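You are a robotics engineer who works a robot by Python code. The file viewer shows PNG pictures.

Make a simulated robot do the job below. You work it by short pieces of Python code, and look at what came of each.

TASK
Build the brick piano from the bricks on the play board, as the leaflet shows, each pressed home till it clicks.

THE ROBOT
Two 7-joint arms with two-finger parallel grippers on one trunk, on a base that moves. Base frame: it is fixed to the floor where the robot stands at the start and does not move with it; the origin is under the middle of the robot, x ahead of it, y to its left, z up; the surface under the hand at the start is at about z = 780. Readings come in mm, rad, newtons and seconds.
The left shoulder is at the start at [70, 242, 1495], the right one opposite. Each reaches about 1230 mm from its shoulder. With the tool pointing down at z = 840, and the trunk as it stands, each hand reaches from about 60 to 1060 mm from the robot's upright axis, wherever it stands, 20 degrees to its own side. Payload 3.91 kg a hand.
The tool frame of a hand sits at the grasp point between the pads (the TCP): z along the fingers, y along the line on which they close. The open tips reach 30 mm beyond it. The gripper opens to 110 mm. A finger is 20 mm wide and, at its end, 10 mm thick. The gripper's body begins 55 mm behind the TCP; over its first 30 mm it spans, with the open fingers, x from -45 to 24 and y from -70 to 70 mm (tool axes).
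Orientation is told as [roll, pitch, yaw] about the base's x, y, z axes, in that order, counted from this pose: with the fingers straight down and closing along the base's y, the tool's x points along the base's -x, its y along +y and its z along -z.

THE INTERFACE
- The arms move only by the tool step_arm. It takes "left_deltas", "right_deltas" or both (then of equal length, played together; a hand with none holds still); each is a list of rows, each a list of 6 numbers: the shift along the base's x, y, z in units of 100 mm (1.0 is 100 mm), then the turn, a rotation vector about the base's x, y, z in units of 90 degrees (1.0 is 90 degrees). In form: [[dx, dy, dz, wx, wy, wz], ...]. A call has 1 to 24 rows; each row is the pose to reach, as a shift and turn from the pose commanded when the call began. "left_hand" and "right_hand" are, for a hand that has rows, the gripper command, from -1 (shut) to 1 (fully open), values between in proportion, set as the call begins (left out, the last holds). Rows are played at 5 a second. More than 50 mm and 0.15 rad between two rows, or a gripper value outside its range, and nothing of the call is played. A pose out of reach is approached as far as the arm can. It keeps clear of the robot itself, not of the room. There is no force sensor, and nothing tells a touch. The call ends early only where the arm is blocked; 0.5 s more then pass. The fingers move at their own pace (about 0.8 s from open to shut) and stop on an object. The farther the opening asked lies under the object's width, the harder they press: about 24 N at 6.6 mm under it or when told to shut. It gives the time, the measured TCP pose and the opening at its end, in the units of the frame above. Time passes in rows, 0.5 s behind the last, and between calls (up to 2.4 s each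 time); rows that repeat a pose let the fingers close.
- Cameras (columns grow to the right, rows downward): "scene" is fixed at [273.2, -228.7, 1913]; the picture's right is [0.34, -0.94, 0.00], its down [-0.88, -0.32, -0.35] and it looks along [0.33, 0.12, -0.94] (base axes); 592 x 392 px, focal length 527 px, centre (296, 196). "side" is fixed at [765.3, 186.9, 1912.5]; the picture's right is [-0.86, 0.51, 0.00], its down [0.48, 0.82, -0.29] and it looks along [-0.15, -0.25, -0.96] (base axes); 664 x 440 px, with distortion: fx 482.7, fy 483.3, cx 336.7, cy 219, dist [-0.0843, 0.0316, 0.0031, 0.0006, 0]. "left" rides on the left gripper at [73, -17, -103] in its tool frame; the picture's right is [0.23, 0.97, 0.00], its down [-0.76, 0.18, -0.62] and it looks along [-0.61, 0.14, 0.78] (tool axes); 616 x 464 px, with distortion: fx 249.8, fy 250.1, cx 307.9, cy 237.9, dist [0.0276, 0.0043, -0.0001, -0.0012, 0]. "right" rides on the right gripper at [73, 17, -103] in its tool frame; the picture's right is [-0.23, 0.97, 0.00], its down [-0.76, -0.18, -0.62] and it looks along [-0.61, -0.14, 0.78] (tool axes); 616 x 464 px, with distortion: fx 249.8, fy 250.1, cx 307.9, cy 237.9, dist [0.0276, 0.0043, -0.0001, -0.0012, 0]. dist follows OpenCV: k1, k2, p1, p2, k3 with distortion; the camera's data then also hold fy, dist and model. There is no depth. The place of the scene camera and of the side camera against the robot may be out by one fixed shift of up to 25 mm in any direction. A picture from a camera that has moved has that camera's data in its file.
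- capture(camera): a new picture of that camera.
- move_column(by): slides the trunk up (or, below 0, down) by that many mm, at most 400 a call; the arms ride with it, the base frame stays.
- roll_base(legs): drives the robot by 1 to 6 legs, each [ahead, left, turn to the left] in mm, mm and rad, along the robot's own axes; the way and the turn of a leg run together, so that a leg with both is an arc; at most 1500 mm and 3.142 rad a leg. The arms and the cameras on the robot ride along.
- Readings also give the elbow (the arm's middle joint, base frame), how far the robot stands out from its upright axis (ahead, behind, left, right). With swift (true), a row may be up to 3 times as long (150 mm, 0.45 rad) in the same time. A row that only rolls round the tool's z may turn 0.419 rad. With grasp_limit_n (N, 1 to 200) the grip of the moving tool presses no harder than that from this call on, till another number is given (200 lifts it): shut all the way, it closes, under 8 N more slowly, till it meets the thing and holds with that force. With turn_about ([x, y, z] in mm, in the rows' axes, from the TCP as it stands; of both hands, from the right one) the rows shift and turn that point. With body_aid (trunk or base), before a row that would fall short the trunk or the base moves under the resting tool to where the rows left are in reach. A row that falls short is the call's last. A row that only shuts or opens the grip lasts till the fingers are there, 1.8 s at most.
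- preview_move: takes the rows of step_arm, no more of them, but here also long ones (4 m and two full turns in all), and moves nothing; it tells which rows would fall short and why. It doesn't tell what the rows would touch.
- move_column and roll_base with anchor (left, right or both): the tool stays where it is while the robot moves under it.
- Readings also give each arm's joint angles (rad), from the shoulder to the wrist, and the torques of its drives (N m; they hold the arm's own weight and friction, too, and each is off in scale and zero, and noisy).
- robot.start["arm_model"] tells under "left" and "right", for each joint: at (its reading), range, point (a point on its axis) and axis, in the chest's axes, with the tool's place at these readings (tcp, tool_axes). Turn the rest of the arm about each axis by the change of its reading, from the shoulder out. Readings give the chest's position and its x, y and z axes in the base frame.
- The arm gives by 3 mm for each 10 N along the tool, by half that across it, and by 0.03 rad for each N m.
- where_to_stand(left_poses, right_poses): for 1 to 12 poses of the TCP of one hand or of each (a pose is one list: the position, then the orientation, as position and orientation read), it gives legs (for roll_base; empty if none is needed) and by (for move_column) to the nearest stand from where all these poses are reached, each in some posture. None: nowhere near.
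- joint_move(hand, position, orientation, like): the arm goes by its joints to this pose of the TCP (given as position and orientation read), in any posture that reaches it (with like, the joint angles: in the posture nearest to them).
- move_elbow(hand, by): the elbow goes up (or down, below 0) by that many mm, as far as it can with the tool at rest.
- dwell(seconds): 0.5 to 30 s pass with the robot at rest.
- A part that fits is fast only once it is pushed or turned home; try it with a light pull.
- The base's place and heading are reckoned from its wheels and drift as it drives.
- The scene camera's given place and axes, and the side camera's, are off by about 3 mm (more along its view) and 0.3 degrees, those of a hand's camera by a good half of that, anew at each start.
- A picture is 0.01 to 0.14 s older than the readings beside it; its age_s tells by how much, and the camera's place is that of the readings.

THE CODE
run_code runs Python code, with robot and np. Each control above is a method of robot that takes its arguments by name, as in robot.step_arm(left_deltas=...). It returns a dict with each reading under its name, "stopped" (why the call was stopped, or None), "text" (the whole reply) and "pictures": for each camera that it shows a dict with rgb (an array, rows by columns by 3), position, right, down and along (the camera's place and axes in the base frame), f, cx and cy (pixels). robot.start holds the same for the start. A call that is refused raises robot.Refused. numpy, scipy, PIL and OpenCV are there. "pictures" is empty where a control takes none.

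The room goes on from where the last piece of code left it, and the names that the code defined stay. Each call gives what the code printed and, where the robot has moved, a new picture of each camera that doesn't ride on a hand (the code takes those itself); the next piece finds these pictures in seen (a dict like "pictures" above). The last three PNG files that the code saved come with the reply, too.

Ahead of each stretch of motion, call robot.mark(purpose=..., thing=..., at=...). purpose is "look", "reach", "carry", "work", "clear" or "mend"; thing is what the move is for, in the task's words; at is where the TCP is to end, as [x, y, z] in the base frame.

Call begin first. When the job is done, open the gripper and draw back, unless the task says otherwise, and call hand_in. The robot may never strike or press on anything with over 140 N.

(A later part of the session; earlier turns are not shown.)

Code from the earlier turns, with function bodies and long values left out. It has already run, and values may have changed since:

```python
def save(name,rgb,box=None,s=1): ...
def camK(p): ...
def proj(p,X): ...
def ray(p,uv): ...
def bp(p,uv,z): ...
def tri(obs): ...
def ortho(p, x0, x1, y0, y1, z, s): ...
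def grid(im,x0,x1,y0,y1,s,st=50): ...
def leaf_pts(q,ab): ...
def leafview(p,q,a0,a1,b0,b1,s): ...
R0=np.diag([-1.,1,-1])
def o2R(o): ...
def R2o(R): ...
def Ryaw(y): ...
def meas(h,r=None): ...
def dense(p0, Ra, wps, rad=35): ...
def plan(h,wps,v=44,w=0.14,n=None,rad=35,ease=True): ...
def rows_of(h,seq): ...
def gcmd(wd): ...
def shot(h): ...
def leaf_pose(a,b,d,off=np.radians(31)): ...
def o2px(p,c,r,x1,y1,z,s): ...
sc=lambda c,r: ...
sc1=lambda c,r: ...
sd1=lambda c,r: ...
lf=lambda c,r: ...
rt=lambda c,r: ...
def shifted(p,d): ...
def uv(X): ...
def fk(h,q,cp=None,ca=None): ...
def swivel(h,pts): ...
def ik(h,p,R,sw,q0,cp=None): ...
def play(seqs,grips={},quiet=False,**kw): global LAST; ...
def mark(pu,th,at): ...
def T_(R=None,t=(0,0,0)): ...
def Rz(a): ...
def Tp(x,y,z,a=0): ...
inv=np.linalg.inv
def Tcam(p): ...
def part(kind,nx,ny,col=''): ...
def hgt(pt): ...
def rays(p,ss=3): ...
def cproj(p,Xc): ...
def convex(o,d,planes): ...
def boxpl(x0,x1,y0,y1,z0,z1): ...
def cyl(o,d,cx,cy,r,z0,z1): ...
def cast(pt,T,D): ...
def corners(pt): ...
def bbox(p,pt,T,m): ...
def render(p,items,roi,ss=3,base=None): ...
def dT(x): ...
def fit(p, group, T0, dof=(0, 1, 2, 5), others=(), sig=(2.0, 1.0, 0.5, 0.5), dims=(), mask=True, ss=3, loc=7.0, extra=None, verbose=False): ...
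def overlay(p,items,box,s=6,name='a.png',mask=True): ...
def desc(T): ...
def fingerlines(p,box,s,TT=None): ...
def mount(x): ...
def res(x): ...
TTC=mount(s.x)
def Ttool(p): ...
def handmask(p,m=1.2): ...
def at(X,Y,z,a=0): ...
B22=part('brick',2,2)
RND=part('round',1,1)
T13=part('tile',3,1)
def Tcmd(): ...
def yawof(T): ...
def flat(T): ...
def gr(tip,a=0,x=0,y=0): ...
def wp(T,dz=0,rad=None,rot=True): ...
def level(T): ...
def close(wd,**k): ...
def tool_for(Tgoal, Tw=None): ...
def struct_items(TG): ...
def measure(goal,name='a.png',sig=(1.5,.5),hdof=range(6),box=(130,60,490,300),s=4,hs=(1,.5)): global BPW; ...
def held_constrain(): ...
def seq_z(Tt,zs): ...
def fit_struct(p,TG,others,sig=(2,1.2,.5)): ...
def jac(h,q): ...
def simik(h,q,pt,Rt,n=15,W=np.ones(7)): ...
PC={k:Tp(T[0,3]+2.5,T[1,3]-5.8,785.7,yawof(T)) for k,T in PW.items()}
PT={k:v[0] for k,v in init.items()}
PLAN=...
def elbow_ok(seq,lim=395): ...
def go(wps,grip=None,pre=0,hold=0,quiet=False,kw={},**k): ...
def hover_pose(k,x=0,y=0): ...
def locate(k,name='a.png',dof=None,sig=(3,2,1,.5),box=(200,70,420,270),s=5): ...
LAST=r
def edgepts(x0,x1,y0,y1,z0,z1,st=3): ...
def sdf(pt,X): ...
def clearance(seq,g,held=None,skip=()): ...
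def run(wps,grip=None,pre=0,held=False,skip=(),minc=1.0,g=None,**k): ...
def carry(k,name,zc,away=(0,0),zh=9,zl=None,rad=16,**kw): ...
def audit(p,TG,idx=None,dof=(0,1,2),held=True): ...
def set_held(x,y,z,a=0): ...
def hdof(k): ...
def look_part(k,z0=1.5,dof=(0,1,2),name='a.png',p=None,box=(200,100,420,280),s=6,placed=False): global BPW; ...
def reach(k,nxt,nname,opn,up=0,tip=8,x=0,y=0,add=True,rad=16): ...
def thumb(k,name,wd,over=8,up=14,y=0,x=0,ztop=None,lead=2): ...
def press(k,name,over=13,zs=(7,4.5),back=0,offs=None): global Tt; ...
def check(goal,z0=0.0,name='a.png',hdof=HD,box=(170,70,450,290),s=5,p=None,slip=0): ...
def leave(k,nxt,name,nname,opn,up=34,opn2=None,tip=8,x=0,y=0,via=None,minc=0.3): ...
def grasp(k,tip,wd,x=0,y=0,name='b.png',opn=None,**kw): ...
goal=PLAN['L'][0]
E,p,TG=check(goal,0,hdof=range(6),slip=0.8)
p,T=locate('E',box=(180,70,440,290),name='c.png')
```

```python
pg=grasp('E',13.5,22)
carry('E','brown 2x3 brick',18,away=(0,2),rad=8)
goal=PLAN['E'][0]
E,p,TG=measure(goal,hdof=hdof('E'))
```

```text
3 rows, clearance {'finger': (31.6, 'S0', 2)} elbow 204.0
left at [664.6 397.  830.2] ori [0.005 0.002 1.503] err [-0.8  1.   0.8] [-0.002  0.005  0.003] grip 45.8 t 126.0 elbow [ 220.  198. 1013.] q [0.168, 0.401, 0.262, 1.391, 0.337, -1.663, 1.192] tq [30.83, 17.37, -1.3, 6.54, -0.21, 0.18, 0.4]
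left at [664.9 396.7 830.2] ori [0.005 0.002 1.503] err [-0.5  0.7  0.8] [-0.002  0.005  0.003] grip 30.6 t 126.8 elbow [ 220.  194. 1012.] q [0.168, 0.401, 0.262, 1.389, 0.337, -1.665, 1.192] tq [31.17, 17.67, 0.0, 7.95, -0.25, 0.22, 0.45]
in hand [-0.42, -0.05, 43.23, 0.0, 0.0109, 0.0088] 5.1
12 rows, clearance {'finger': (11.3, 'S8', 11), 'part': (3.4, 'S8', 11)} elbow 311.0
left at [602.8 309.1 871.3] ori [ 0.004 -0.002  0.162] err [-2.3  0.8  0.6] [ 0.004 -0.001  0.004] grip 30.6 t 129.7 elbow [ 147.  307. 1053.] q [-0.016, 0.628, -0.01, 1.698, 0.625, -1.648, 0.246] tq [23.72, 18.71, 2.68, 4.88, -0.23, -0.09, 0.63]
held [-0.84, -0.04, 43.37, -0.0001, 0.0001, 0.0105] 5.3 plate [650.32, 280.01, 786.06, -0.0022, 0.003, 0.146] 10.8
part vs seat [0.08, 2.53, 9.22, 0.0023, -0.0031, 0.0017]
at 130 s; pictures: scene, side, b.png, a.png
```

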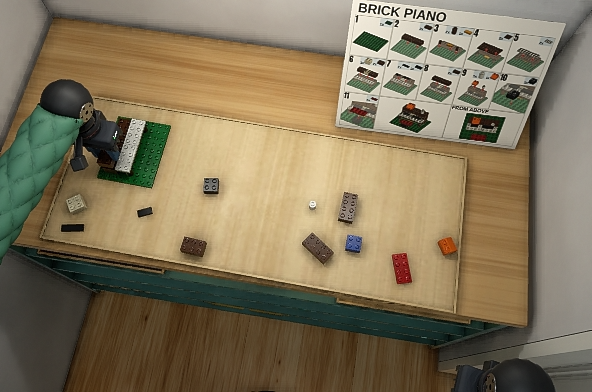

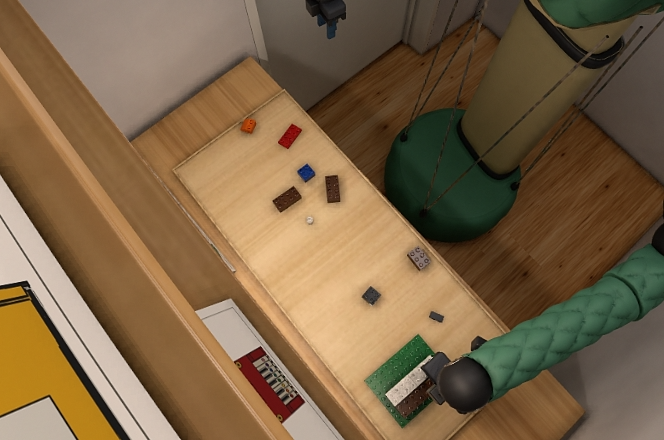

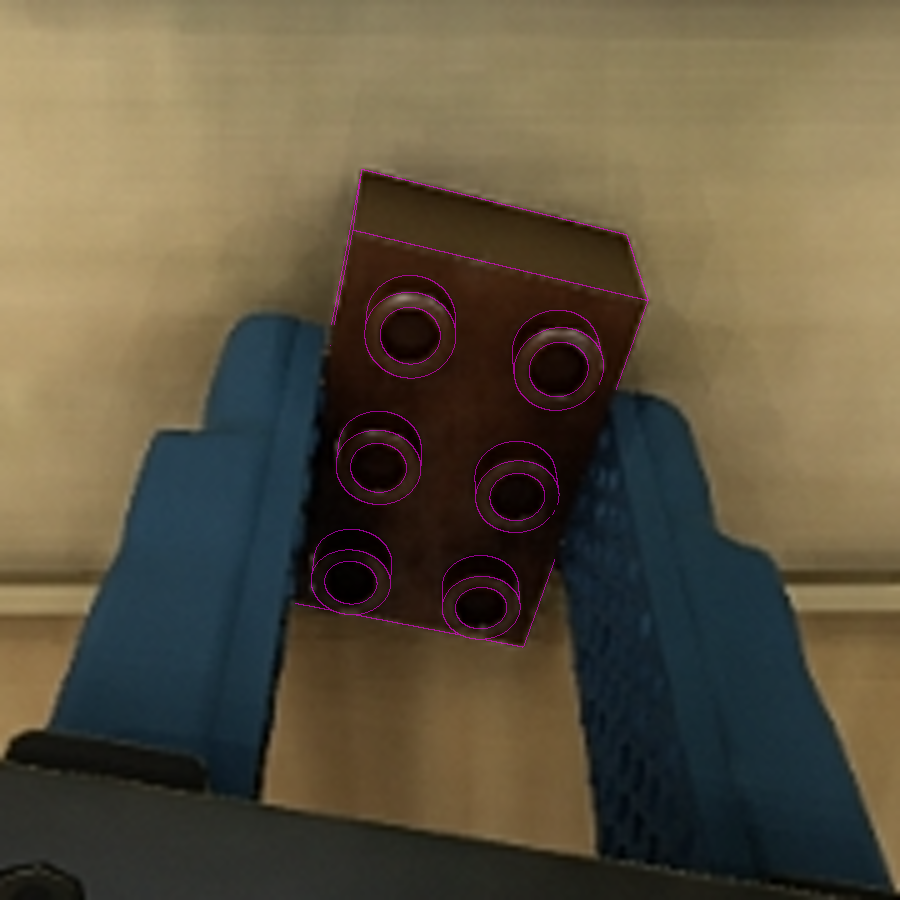

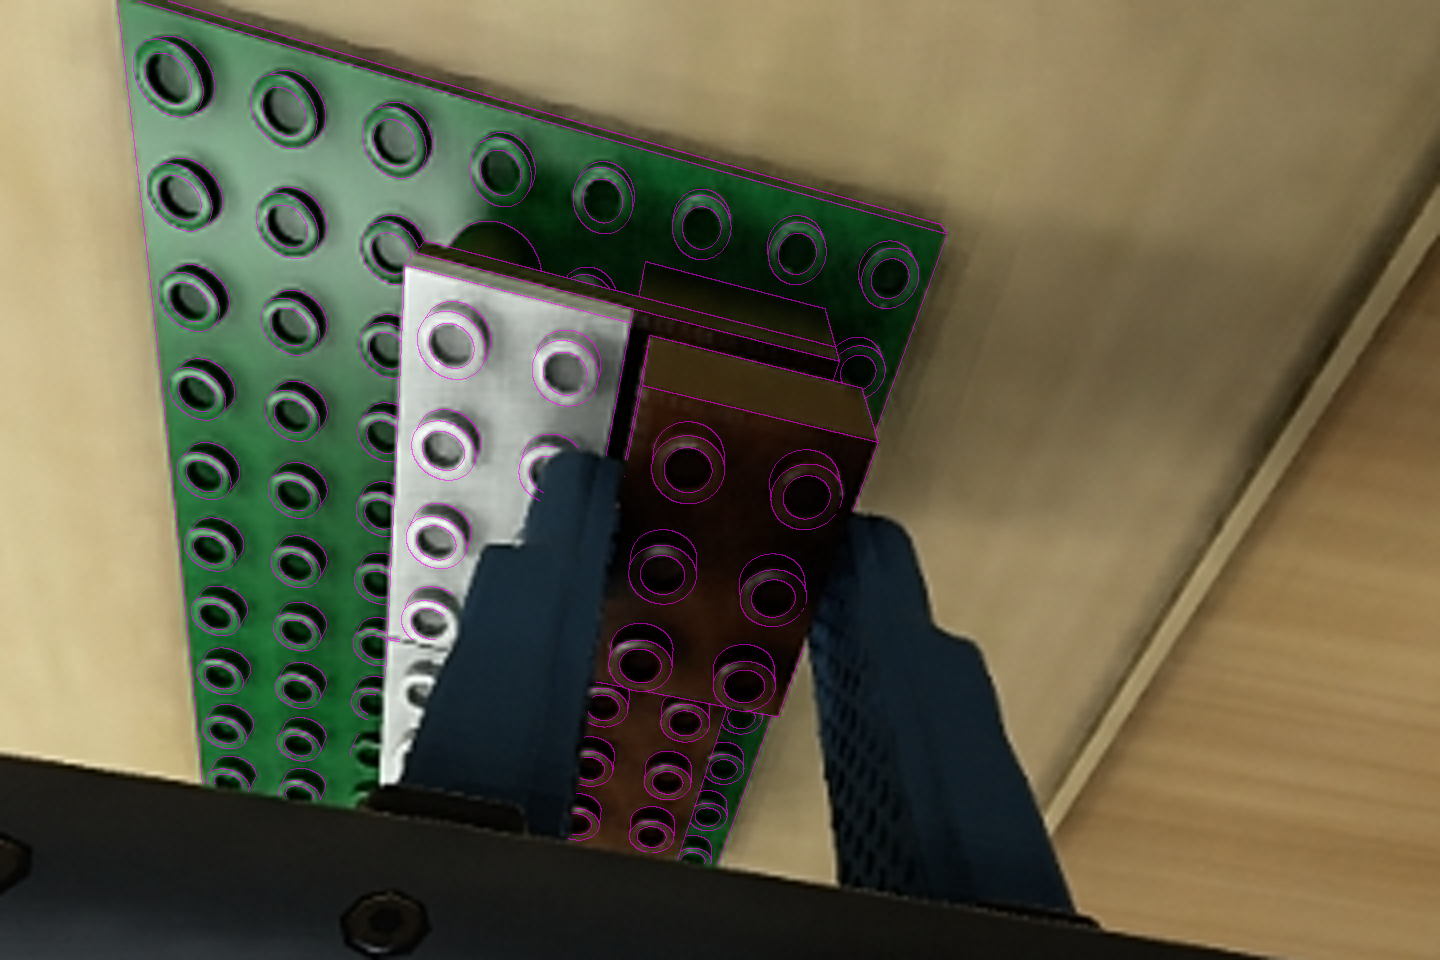

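```python
press('E','brown 2x3 brick',over=12,zs=(7.5,5.6,4.6),back=0,offs=[(0,.8),(0,.6),(0,.1)])
E,p,TG=check(goal,0,hdof=range(6))
```

```text
left at [603.  305.7 863.1] ori [0.004 0.001 0.163] err [-2.3 -0.1  1.6] [0.004 0.002 0.007] grip 30.6 t 132.2 elbow [ 149.  303. 1053.] q [-0.016, 0.621, -0.021, 1.688, 0.616, -1.637, 0.248] tq [24.83, 19.53, 2.89, 5.72, -0.14, -0.05, 0.51]
held [-1.07, -0.09, 42.9, 0.0011, -0.0133, 0.009] 4.9 plate [650.13, 279.87, 786.65, -0.0037, 0.0044, 0.1478] 10.0
height if centred 0.02 free [-0.11, 0.13, -0.13, 0.0025, 0.0089, -0.0003]
at 132 s; pictures: scene, side, a.png
```

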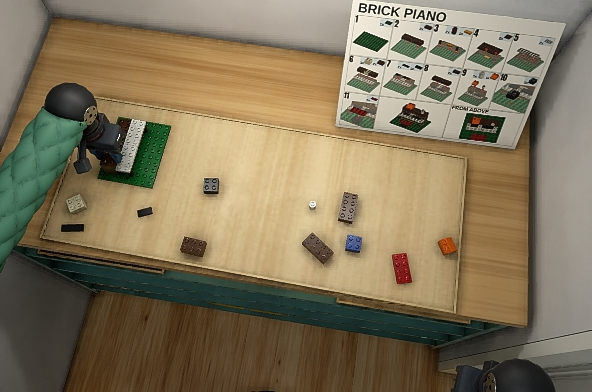

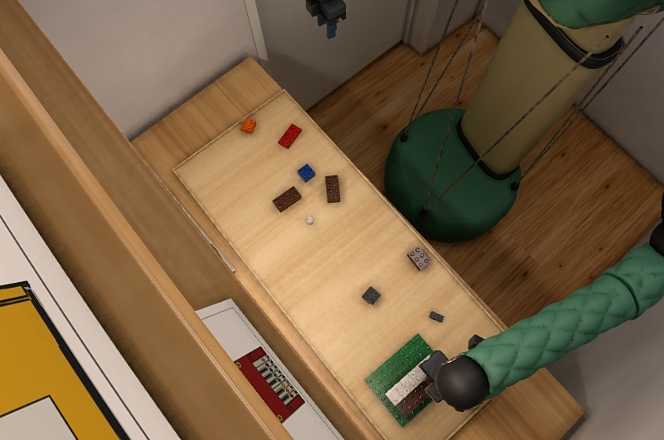

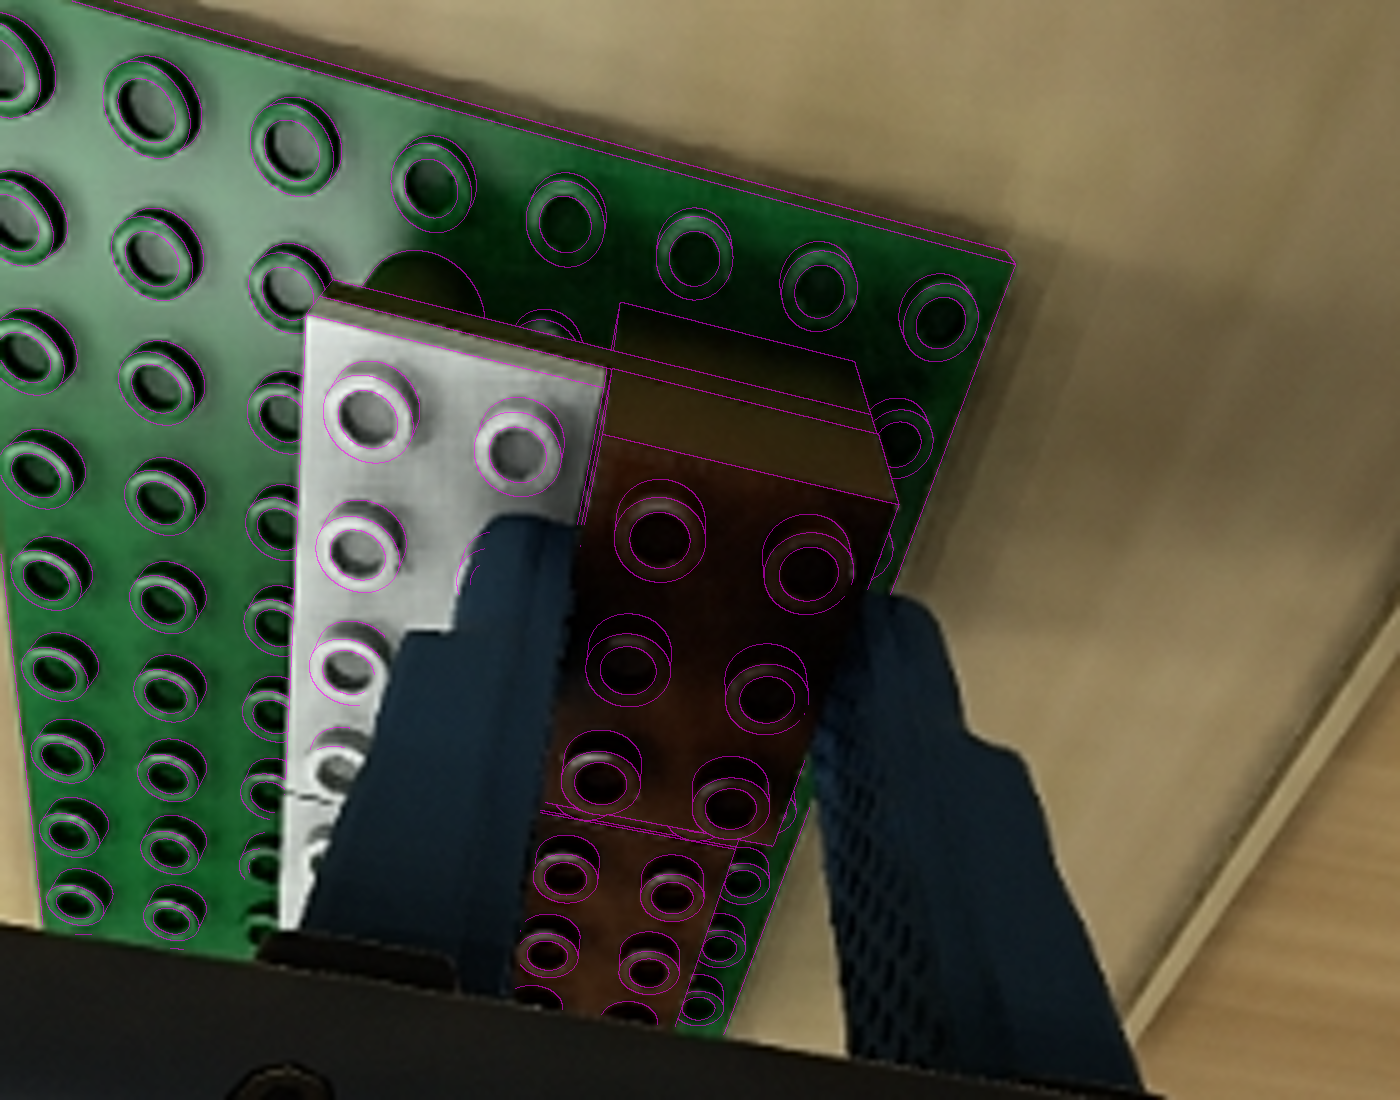

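```python
leave('E','Z','brown 2x3 brick','beige 2x2 brick',46,up=20,tip=13.5,via=10)
p,T=locate('Z',box=(180,70,440,290),name='c.png')
```

```text
7 rows, clearance {'finger': (5.1, 'S8', 0)} elbow 306.0
left at [483.9 342.  864.4] ori [ 0.002 -0.002  0.808] err [-3.5 -0.5  2.8] [ 0.003  0.    -0.002] grip 45.6 t 134.5 elbow [  31.  275. 1029.] q [-0.255, 0.499, 0.264, 1.85, 0.539, -1.684, 0.719] tq [9.62, 17.32, 1.64, 6.88, -0.54, 0.05, 0.5]
Z was [487.4, 342.48, 786.4, 0.0, 0.0, 0.8097] now [489.36, 342.33, 785.64, 0.0, 0.0, 0.814] 8.7 [0.04 0.01 0.07 0.  ]
at 135 s; pictures: scene, side, c.png
```

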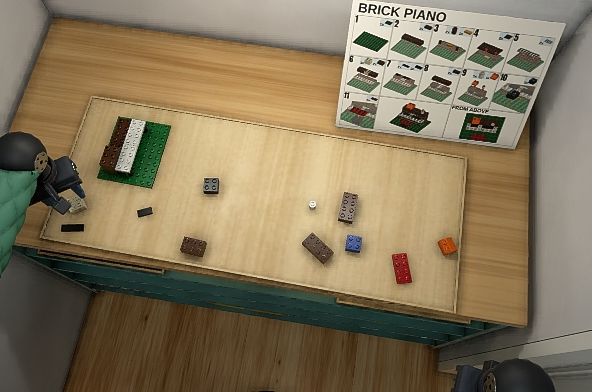

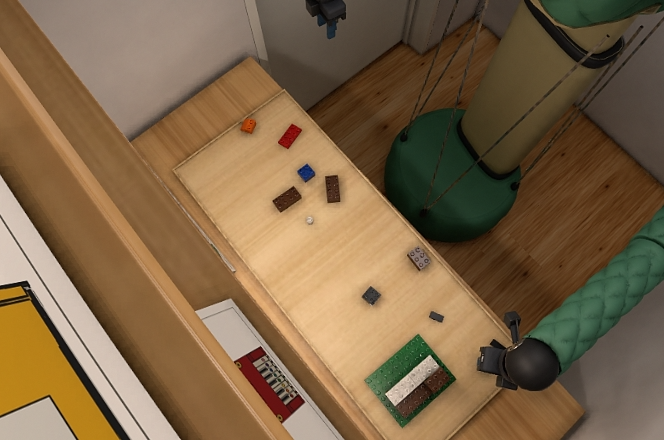

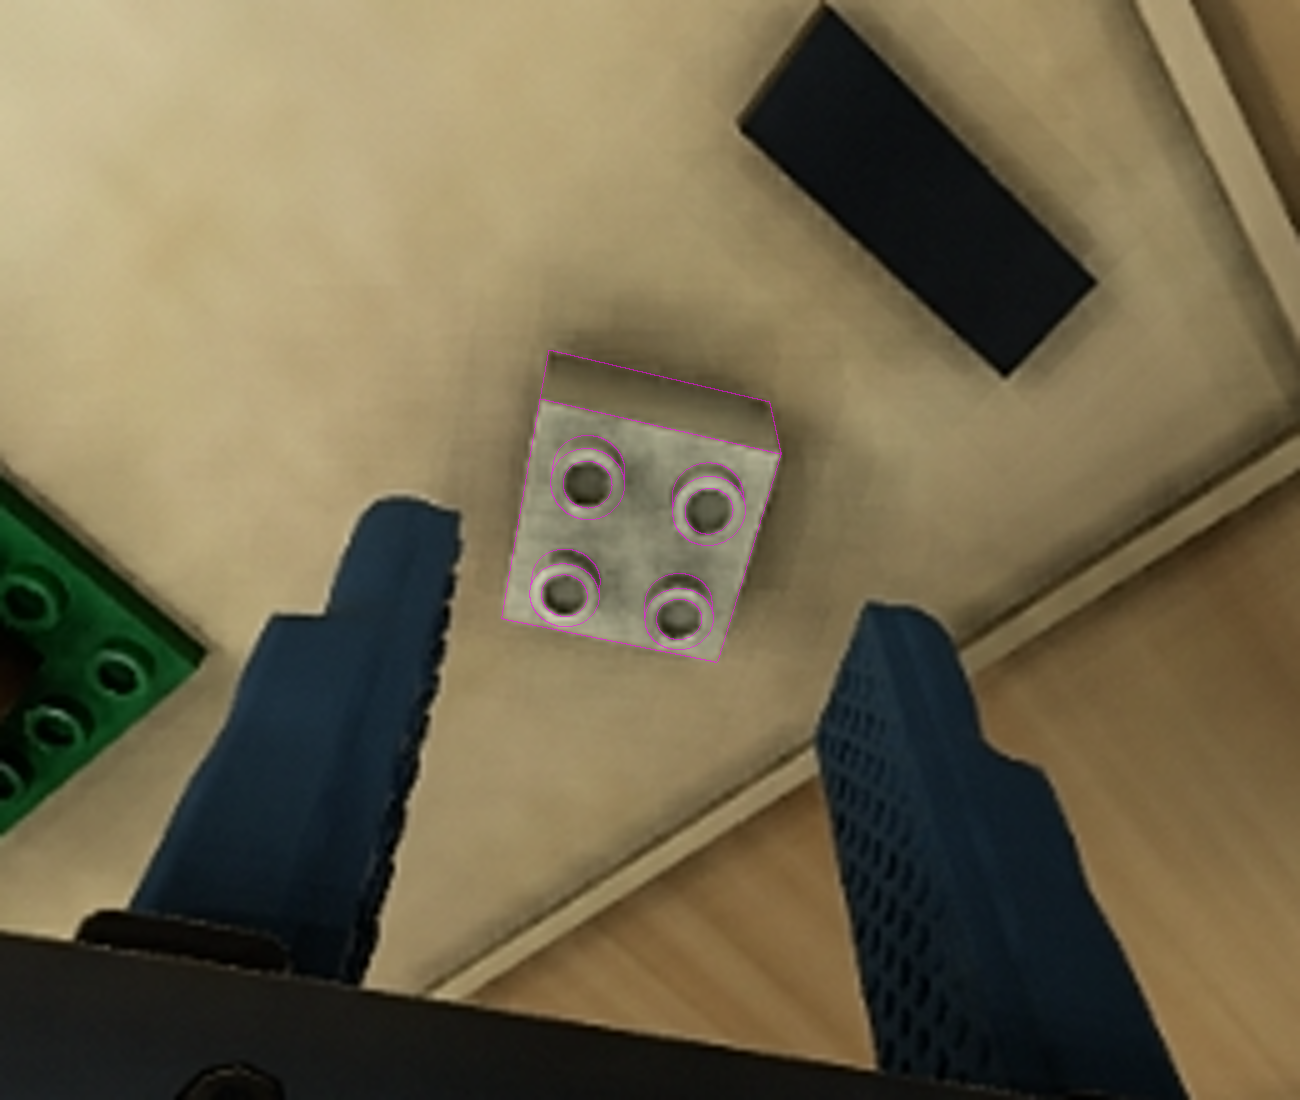

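```python
Cc=Tcmd()@TTC; T2,inf=fit(p,[(T13,np.eye(4))],inv(Cc)@PC['t3'],sig=(3,2,1,.5)); print('t3',desc(PC['t3']),desc(Cc@T2),inf['rms']); PC['t3']=flat(Cc@T2)
pg=grasp('Z',13.5,22)
carry('Z','beige 2x2 brick',34,away=(3,2),rad=8)
goal=PLAN['Z'][0]
E,p,TG=measure(goal,hdof=hdof('Z'))
audit(p,TG,idx=[10],dof=range(6))
```

```text
t3 [437.32, 328.12, 786.4, 0.0, 0.0, -1.1985] [439.4, 327.94, 785.94, 0.0, 0.0, -1.1977] 4.5
3 rows, clearance {'finger': (22.0, 't3', 2)} elbow 277.0
left at [488.  342.  830.4] ori [0.001 0.001 0.816] err [-1.4 -0.3  1.3] [-0.     0.001  0.002] grip 45.6 t 135.5 elbow [  33.  267. 1025.] q [-0.244, 0.485, 0.243, 1.789, 0.518, -1.632, 0.71] tq [11.15, 15.92, 1.41, 6.66, -0.29, 0.04, 0.44]
left at [487.7 341.  831.5] ori [0.001 0.003 0.816] err [-1.7 -1.3  2.4] [-0.001  0.003  0.002] grip 30.6 t 136.2 elbow [  32.  267. 1026.] q [-0.243, 0.485, 0.241, 1.789, 0.52, -1.634, 0.71] tq [11.64, 16.36, 1.78, 6.18, -0.34, 0.01, 0.44]
in hand [0.48, 0.12, 43.1, 0.0, -0.0121, -0.0048] 8.5
7 rows, clearance {'finger': (10.5, 'S10', 6), 'part': (3.0, 'S10', 5)} elbow 315.0
left at [647.3 314.2 871.4] ori [ 0.002 -0.002  0.139] err [-2.1 -0.2  1.2] [ 0.002 -0.002 -0.002] grip 30.6 t 138.1 elbow [ 192.  299. 1060.] q [0.084, 0.63, -0.065, 1.6, 0.63, -1.635, 0.213] tq [28.26, 19.44, 2.66, 5.92, -0.15, -0.02, 0.41]
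held [0.79, -0.14, 44.92, -0.0, 0.041, -0.0005] 10.6 plate [649.92, 280.32, 786.66, -0.0013, 0.0035, 0.1488] 10.7
part vs seat [5.48, 1.88, 6.69, 0.0014, -0.0445, -0.0072]
part 10 brick off its seat by ([0.29, 0.55, 0.1, 0.0223, -0.0141, 0.0037], array([0.01, 0.02, 0.03, 0.  , 0.  , 0.  ], dtype=float32))
at 138 s; pictures: scene, side, b.png, a.png
```

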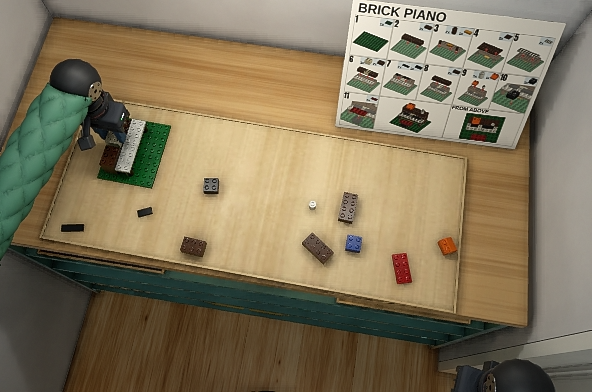

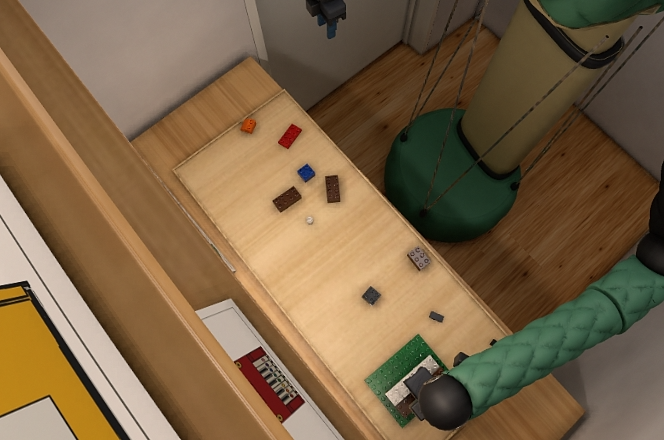

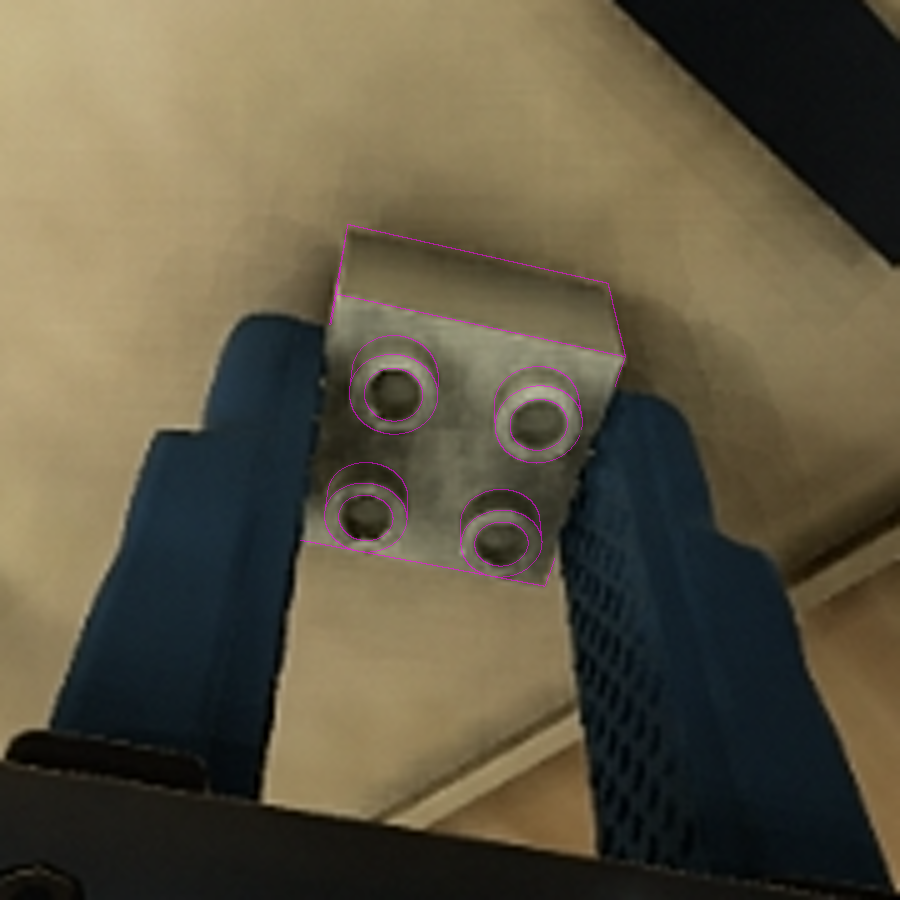

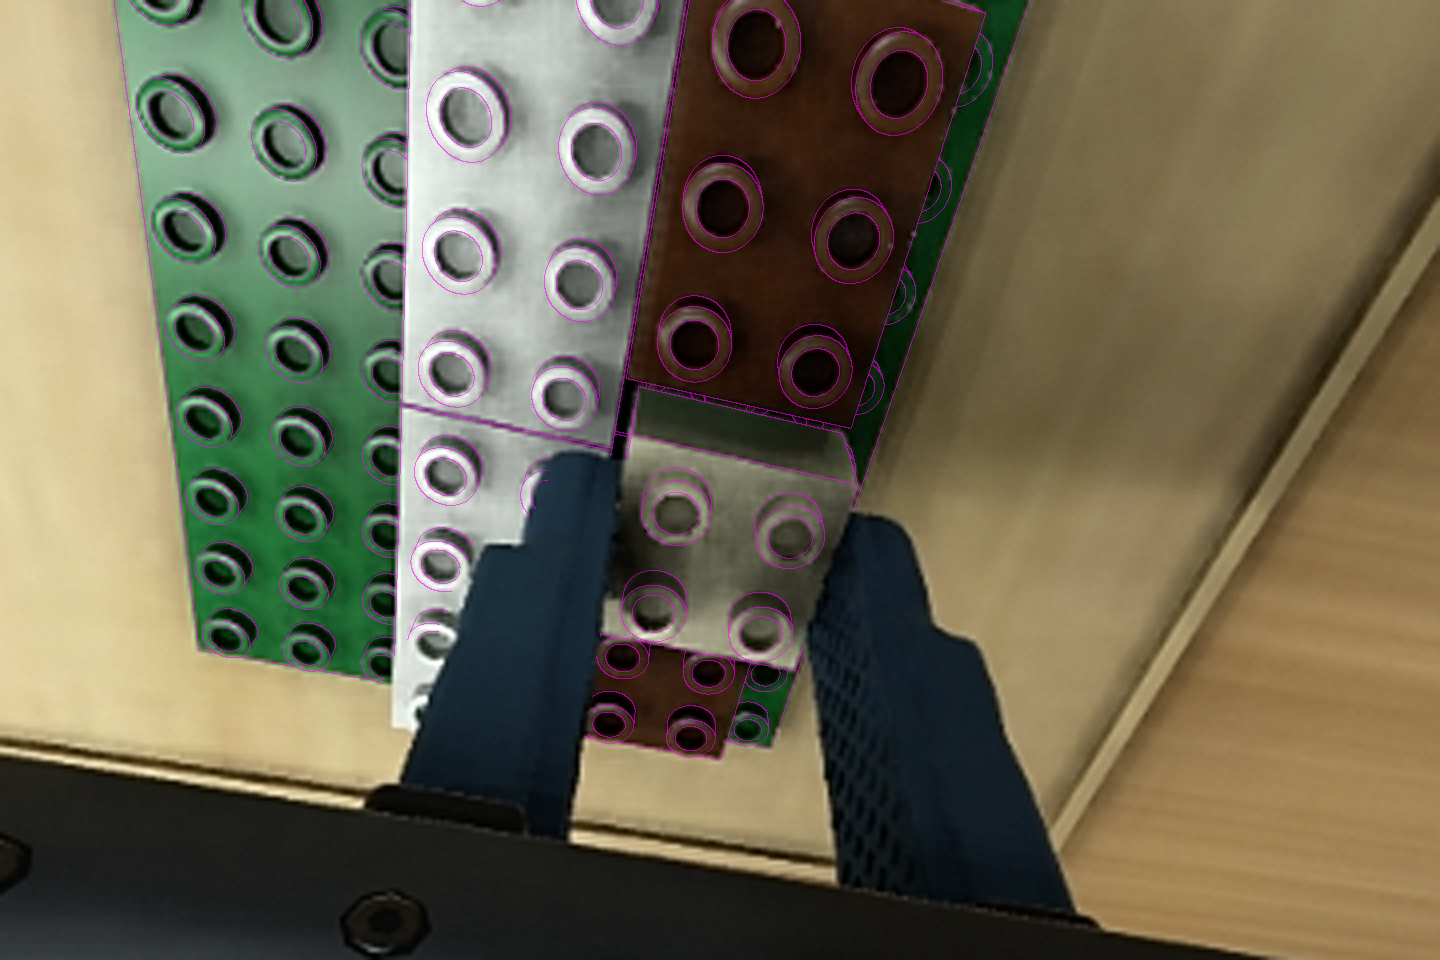

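```python
Tz=inv(TTC)@inv(gr(13.3))
Ta,inf=fit(pg,[(B22,np.eye(4))],Tz,sig=(1,.5,.5),dof=(0,1,2,5)); print('grasp pic',desc(inv(TTC@Ta)@inv(T_(R0))),inf['rms'])
Tb,inf=fit(p,[(B22,np.eye(4))],Ta,others=struct_items(TG),sig=(1,.5,.5),dof=(0,1,5)); print('now',desc(inv(TTC@Tb)@inv(T_(R0))),inf['rms'],desc(inv(TG@goal)@Tb))
audit(p,TG,idx=[10])
overlay(p,struct_items(TG)+[(B22,Tb)],(250,110,390,250),9)
```

```text
grasp pic [-0.02, -0.07, 44.38, -0.0, 0.0, -0.0016] 8.0
now [-0.03, -0.09, 44.38, -0.0, 0.0, 0.0043] 9.8 [4.45, 1.84, 7.23, 0.0014, -0.0035, -0.012]
part 10 brick off its seat by ([-0.05, 0.0, 0.3, -0.0, 0.0, 0.0], array([0.01, 0.01, 0.03], dtype=float32))
at 138 s; pictures: a.png
```

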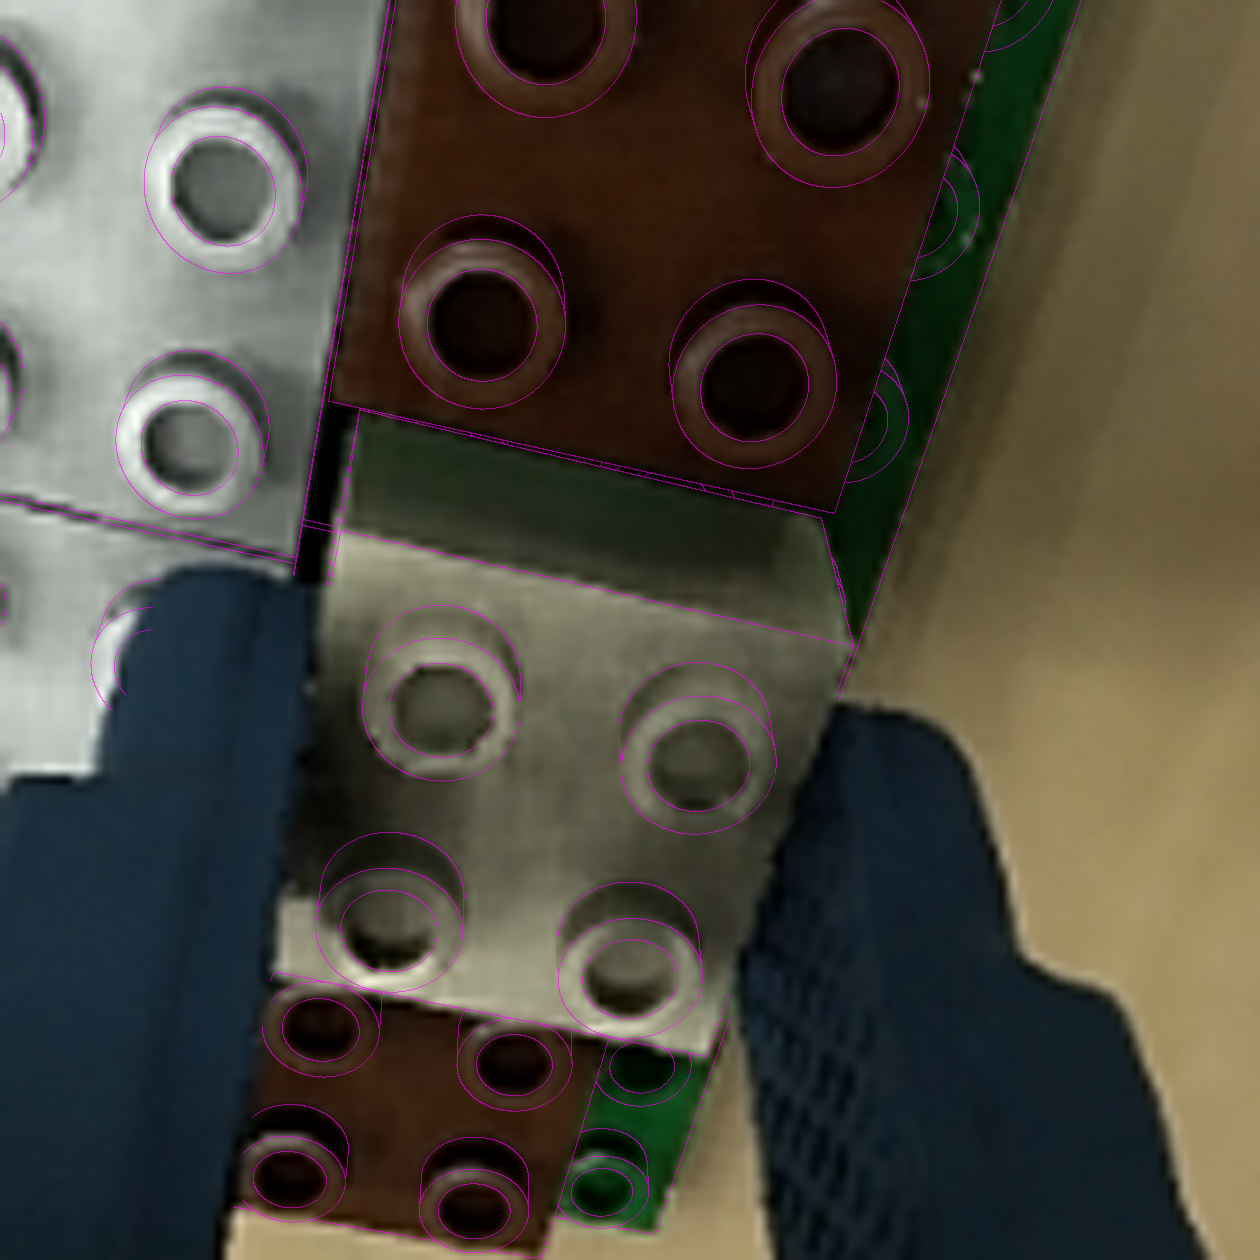

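```python
set_held(0.25,-0.07,43.8,0.003)
press('Z','beige 2x2 brick',over=11,zs=(7.3,5.6,4.6),back=0,offs=[(0.3,.8),(0,.6),(0,.1)])
E,p,TG=check(goal,0,hdof=(0,1,2,5))
```

```text
left at [644.9 311.6 863.4] ori [ 0.002 -0.001  0.149] err [-0.6 -0.4  1. ] [ 0.002 -0.001 -0.003] grip 30.6 t 140.3 elbow [ 191.  295. 1056.] q [0.075, 0.625, -0.066, 1.6, 0.625, -1.627, 0.22] tq [24.99, 18.83, 3.28, 5.96, -0.33, 0.03, 0.56]
held [0.1, -0.06, 43.87, 0.0018, -0.0034, 0.0035] 9.8 plate [649.98, 280.24, 786.7, -0.0018, 0.0034, 0.1496] 10.1
height if centred -0.14 free [-0.03, -0.01, -0.09, 0.0, 0.0, -0.0013]
at 140 s; pictures: scene, side, a.png
```

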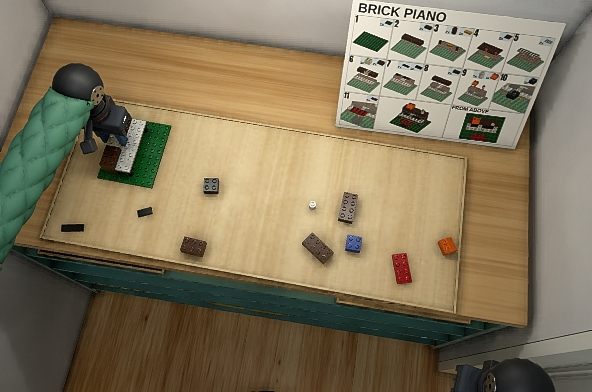

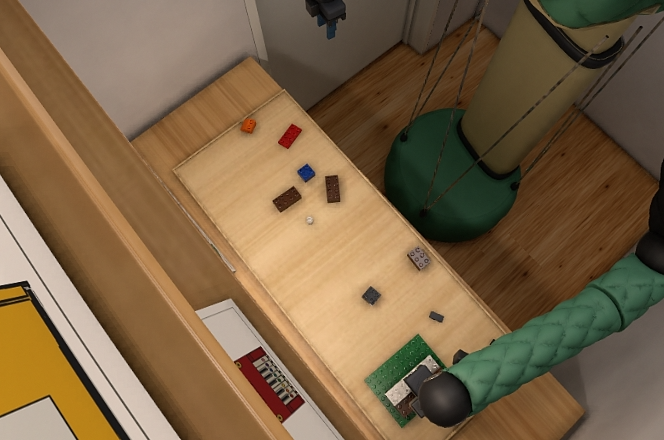

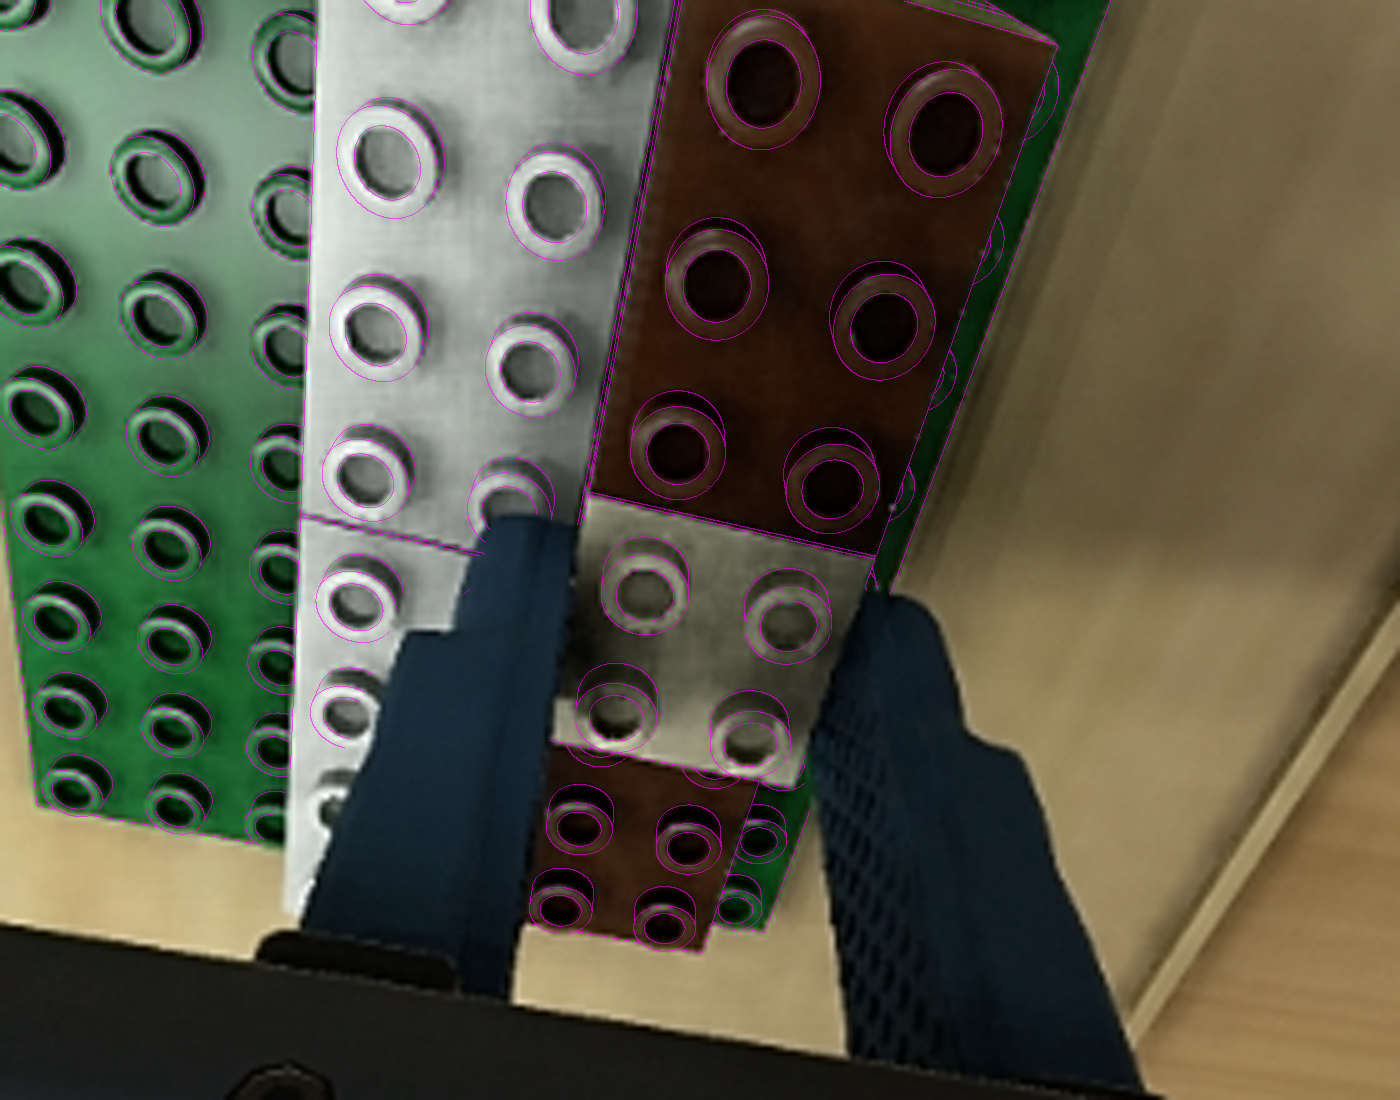

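```python
def hdof(k):
    if PT[k] is RND: return (0,1)
    if PT[k]['kind']=='tile': return (1,5)
    return (0,1,2,5)
leave('Z','F','beige 2x2 brick','second brown 2x3 brick',46,up=20,tip=13.5)
p,T=locate('F',box=(180,70,440,290),name='c.png')
```

```text
13 rows, clearance {'finger': (5.7, 'S8', 0)} elbow 298.0
left at [485.9  61.8 862.6] ori [ 0.004 -0.007  1.684] err [-0.6  1.1  0.9] [0.007 0.005 0.001] grip 45.5 t 144.5 elbow [ -2.  24. 960.] q [-0.209, 0.014, 0.094, 2.046, 0.028, -1.84, 1.602] tq [12.45, 0.05, -4.17, 8.43, -0.27, -0.03, 0.49]
F was [486.55, 60.67, 786.46, 0.0, 0.0, 1.6826] now [487.34, 60.82, 786.26, 0.0, 0.0, 1.6741] 5.4 [0.02 0.01 0.04 0.  ]
at 144 s; pictures: scene, side, c.png
```

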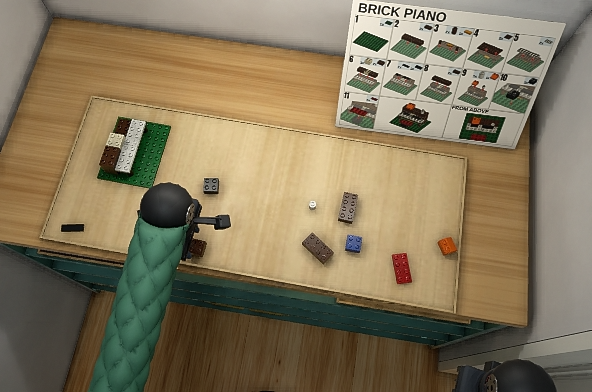

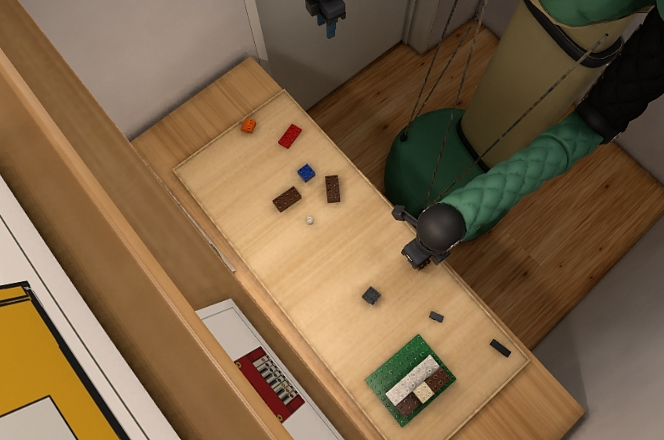

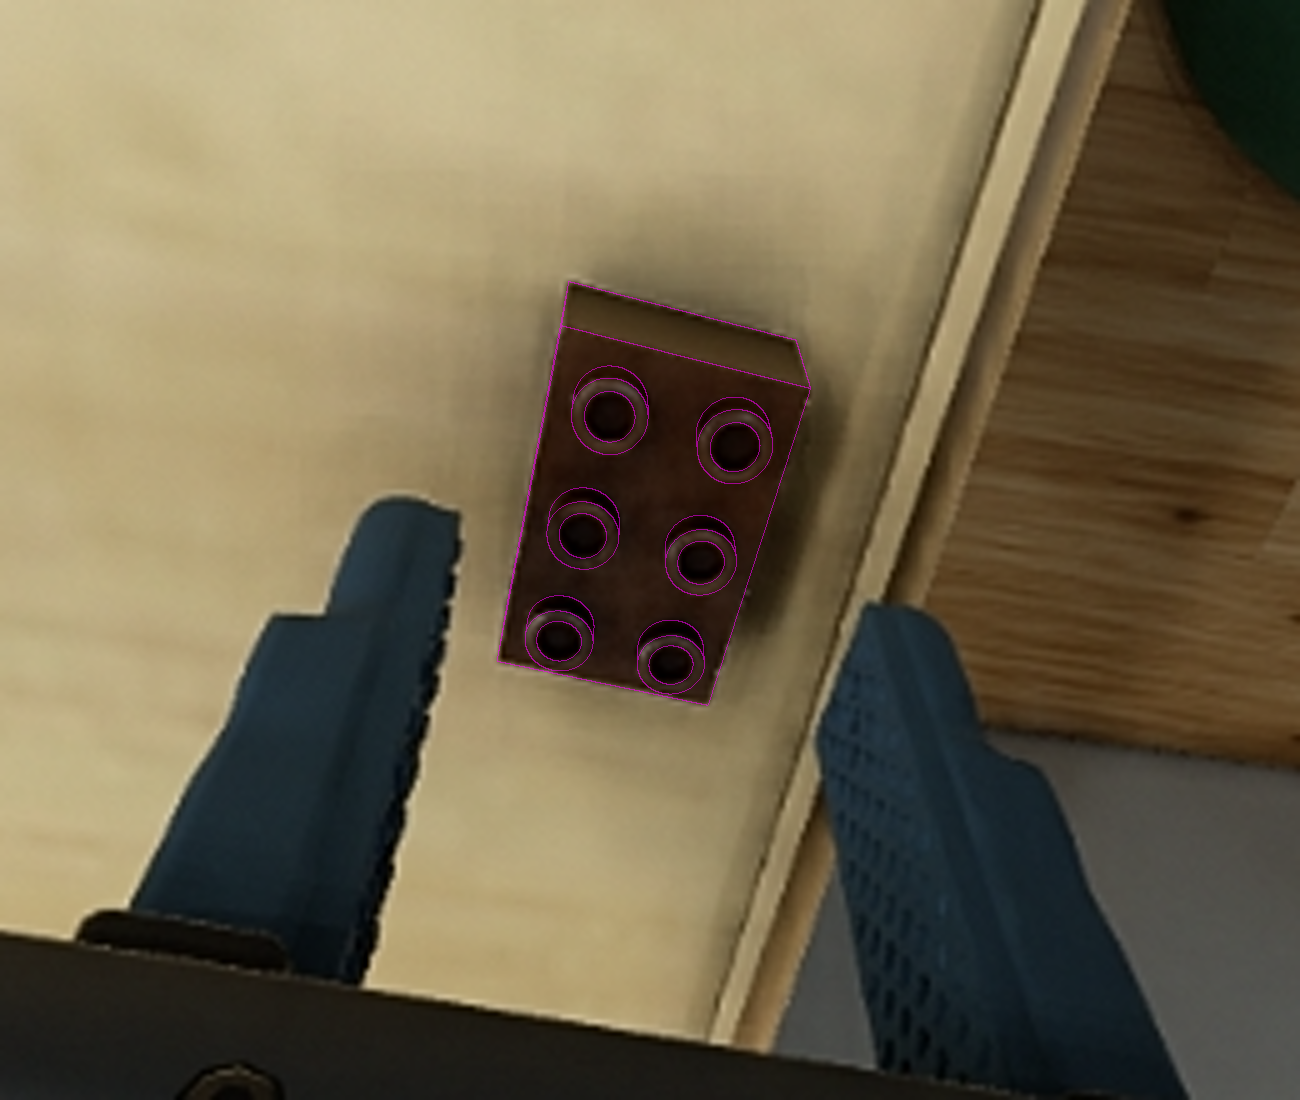

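```python
pg=grasp('F',13.5,22)
carry('F','second brown 2x3 brick',34,away=(3,2),rad=8)
goal=PLAN['F'][0]
E,p,TG=measure(goal,hdof=(0,1,5))
audit(p,TG,idx=[10,11])
```

```text
2 rows, clearance {'finger': (99, None)} elbow 23.0
left at [485.5  60.7 830.9] ori [ 0.004 -0.007  1.677] err [-1.8 -0.1  1.1] [0.007 0.005 0.003] grip 45.5 t 145.3 elbow [ -7.  20. 960.] q [-0.216, 0.01, 0.093, 1.988, 0.024, -1.777, 1.592] tq [10.11, -0.78, -3.62, 8.12, -0.27, 0.12, 0.31]
left at [485.   60.9 830.9] ori [3.000e-03 1.000e-03 1.674e+00] err [-2.3  0.1  1.1] [-0.001  0.003 -0.   ] grip 30.7 t 146.0 elbow [ -7.  21. 958.] q [-0.216, 0.009, 0.098, 1.99, 0.033, -1.775, 1.59] tq [11.91, -0.54, -3.95, 8.48, -0.25, 0.04, 0.48]
in hand [-0.34, -0.02, 43.49, -0.0, 0.0, 0.0008] 4.8
13 rows, clearance {'finger': (11.6, 'S9', 12), 'part': (3.4, 'S11', 12)} elbow 286.0
left at [686.6 320.5 872.8] ori [-0.002 -0.001  0.151] err [-0.6  0.2  1.7] [-0.002 -0.001  0.001] grip 30.7 t 149.7 elbow [ 226.  287. 1061.] q [0.168, 0.611, -0.087, 1.515, 0.618, -1.637, 0.192] tq [32.34, 18.19, 3.1, 6.37, -0.36, -0.1, 0.43]
held [-0.26, -0.03, 43.49, -0.0, 0.0, 0.0022] 5.5 plate [649.16, 280.65, 785.6, 0.0017, 0.0028, 0.1438] 11.6
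part vs seat [3.44, 1.9, 10.09, -0.0017, -0.0028, 0.0036]
part 10 brick off its seat by ([-0.04, 0.01, 0.08, 0.0, 0.0, -0.0], array([0.01, 0.01, 0.04], dtype=float32))
part 11 brick off its seat by ([-0.07, -0.03, 0.24, 0.0, 0.0, -0.0], array([0.01, 0.  , 0.02], dtype=float32))
at 150 s; pictures: scene, side, b.png, a.png
```

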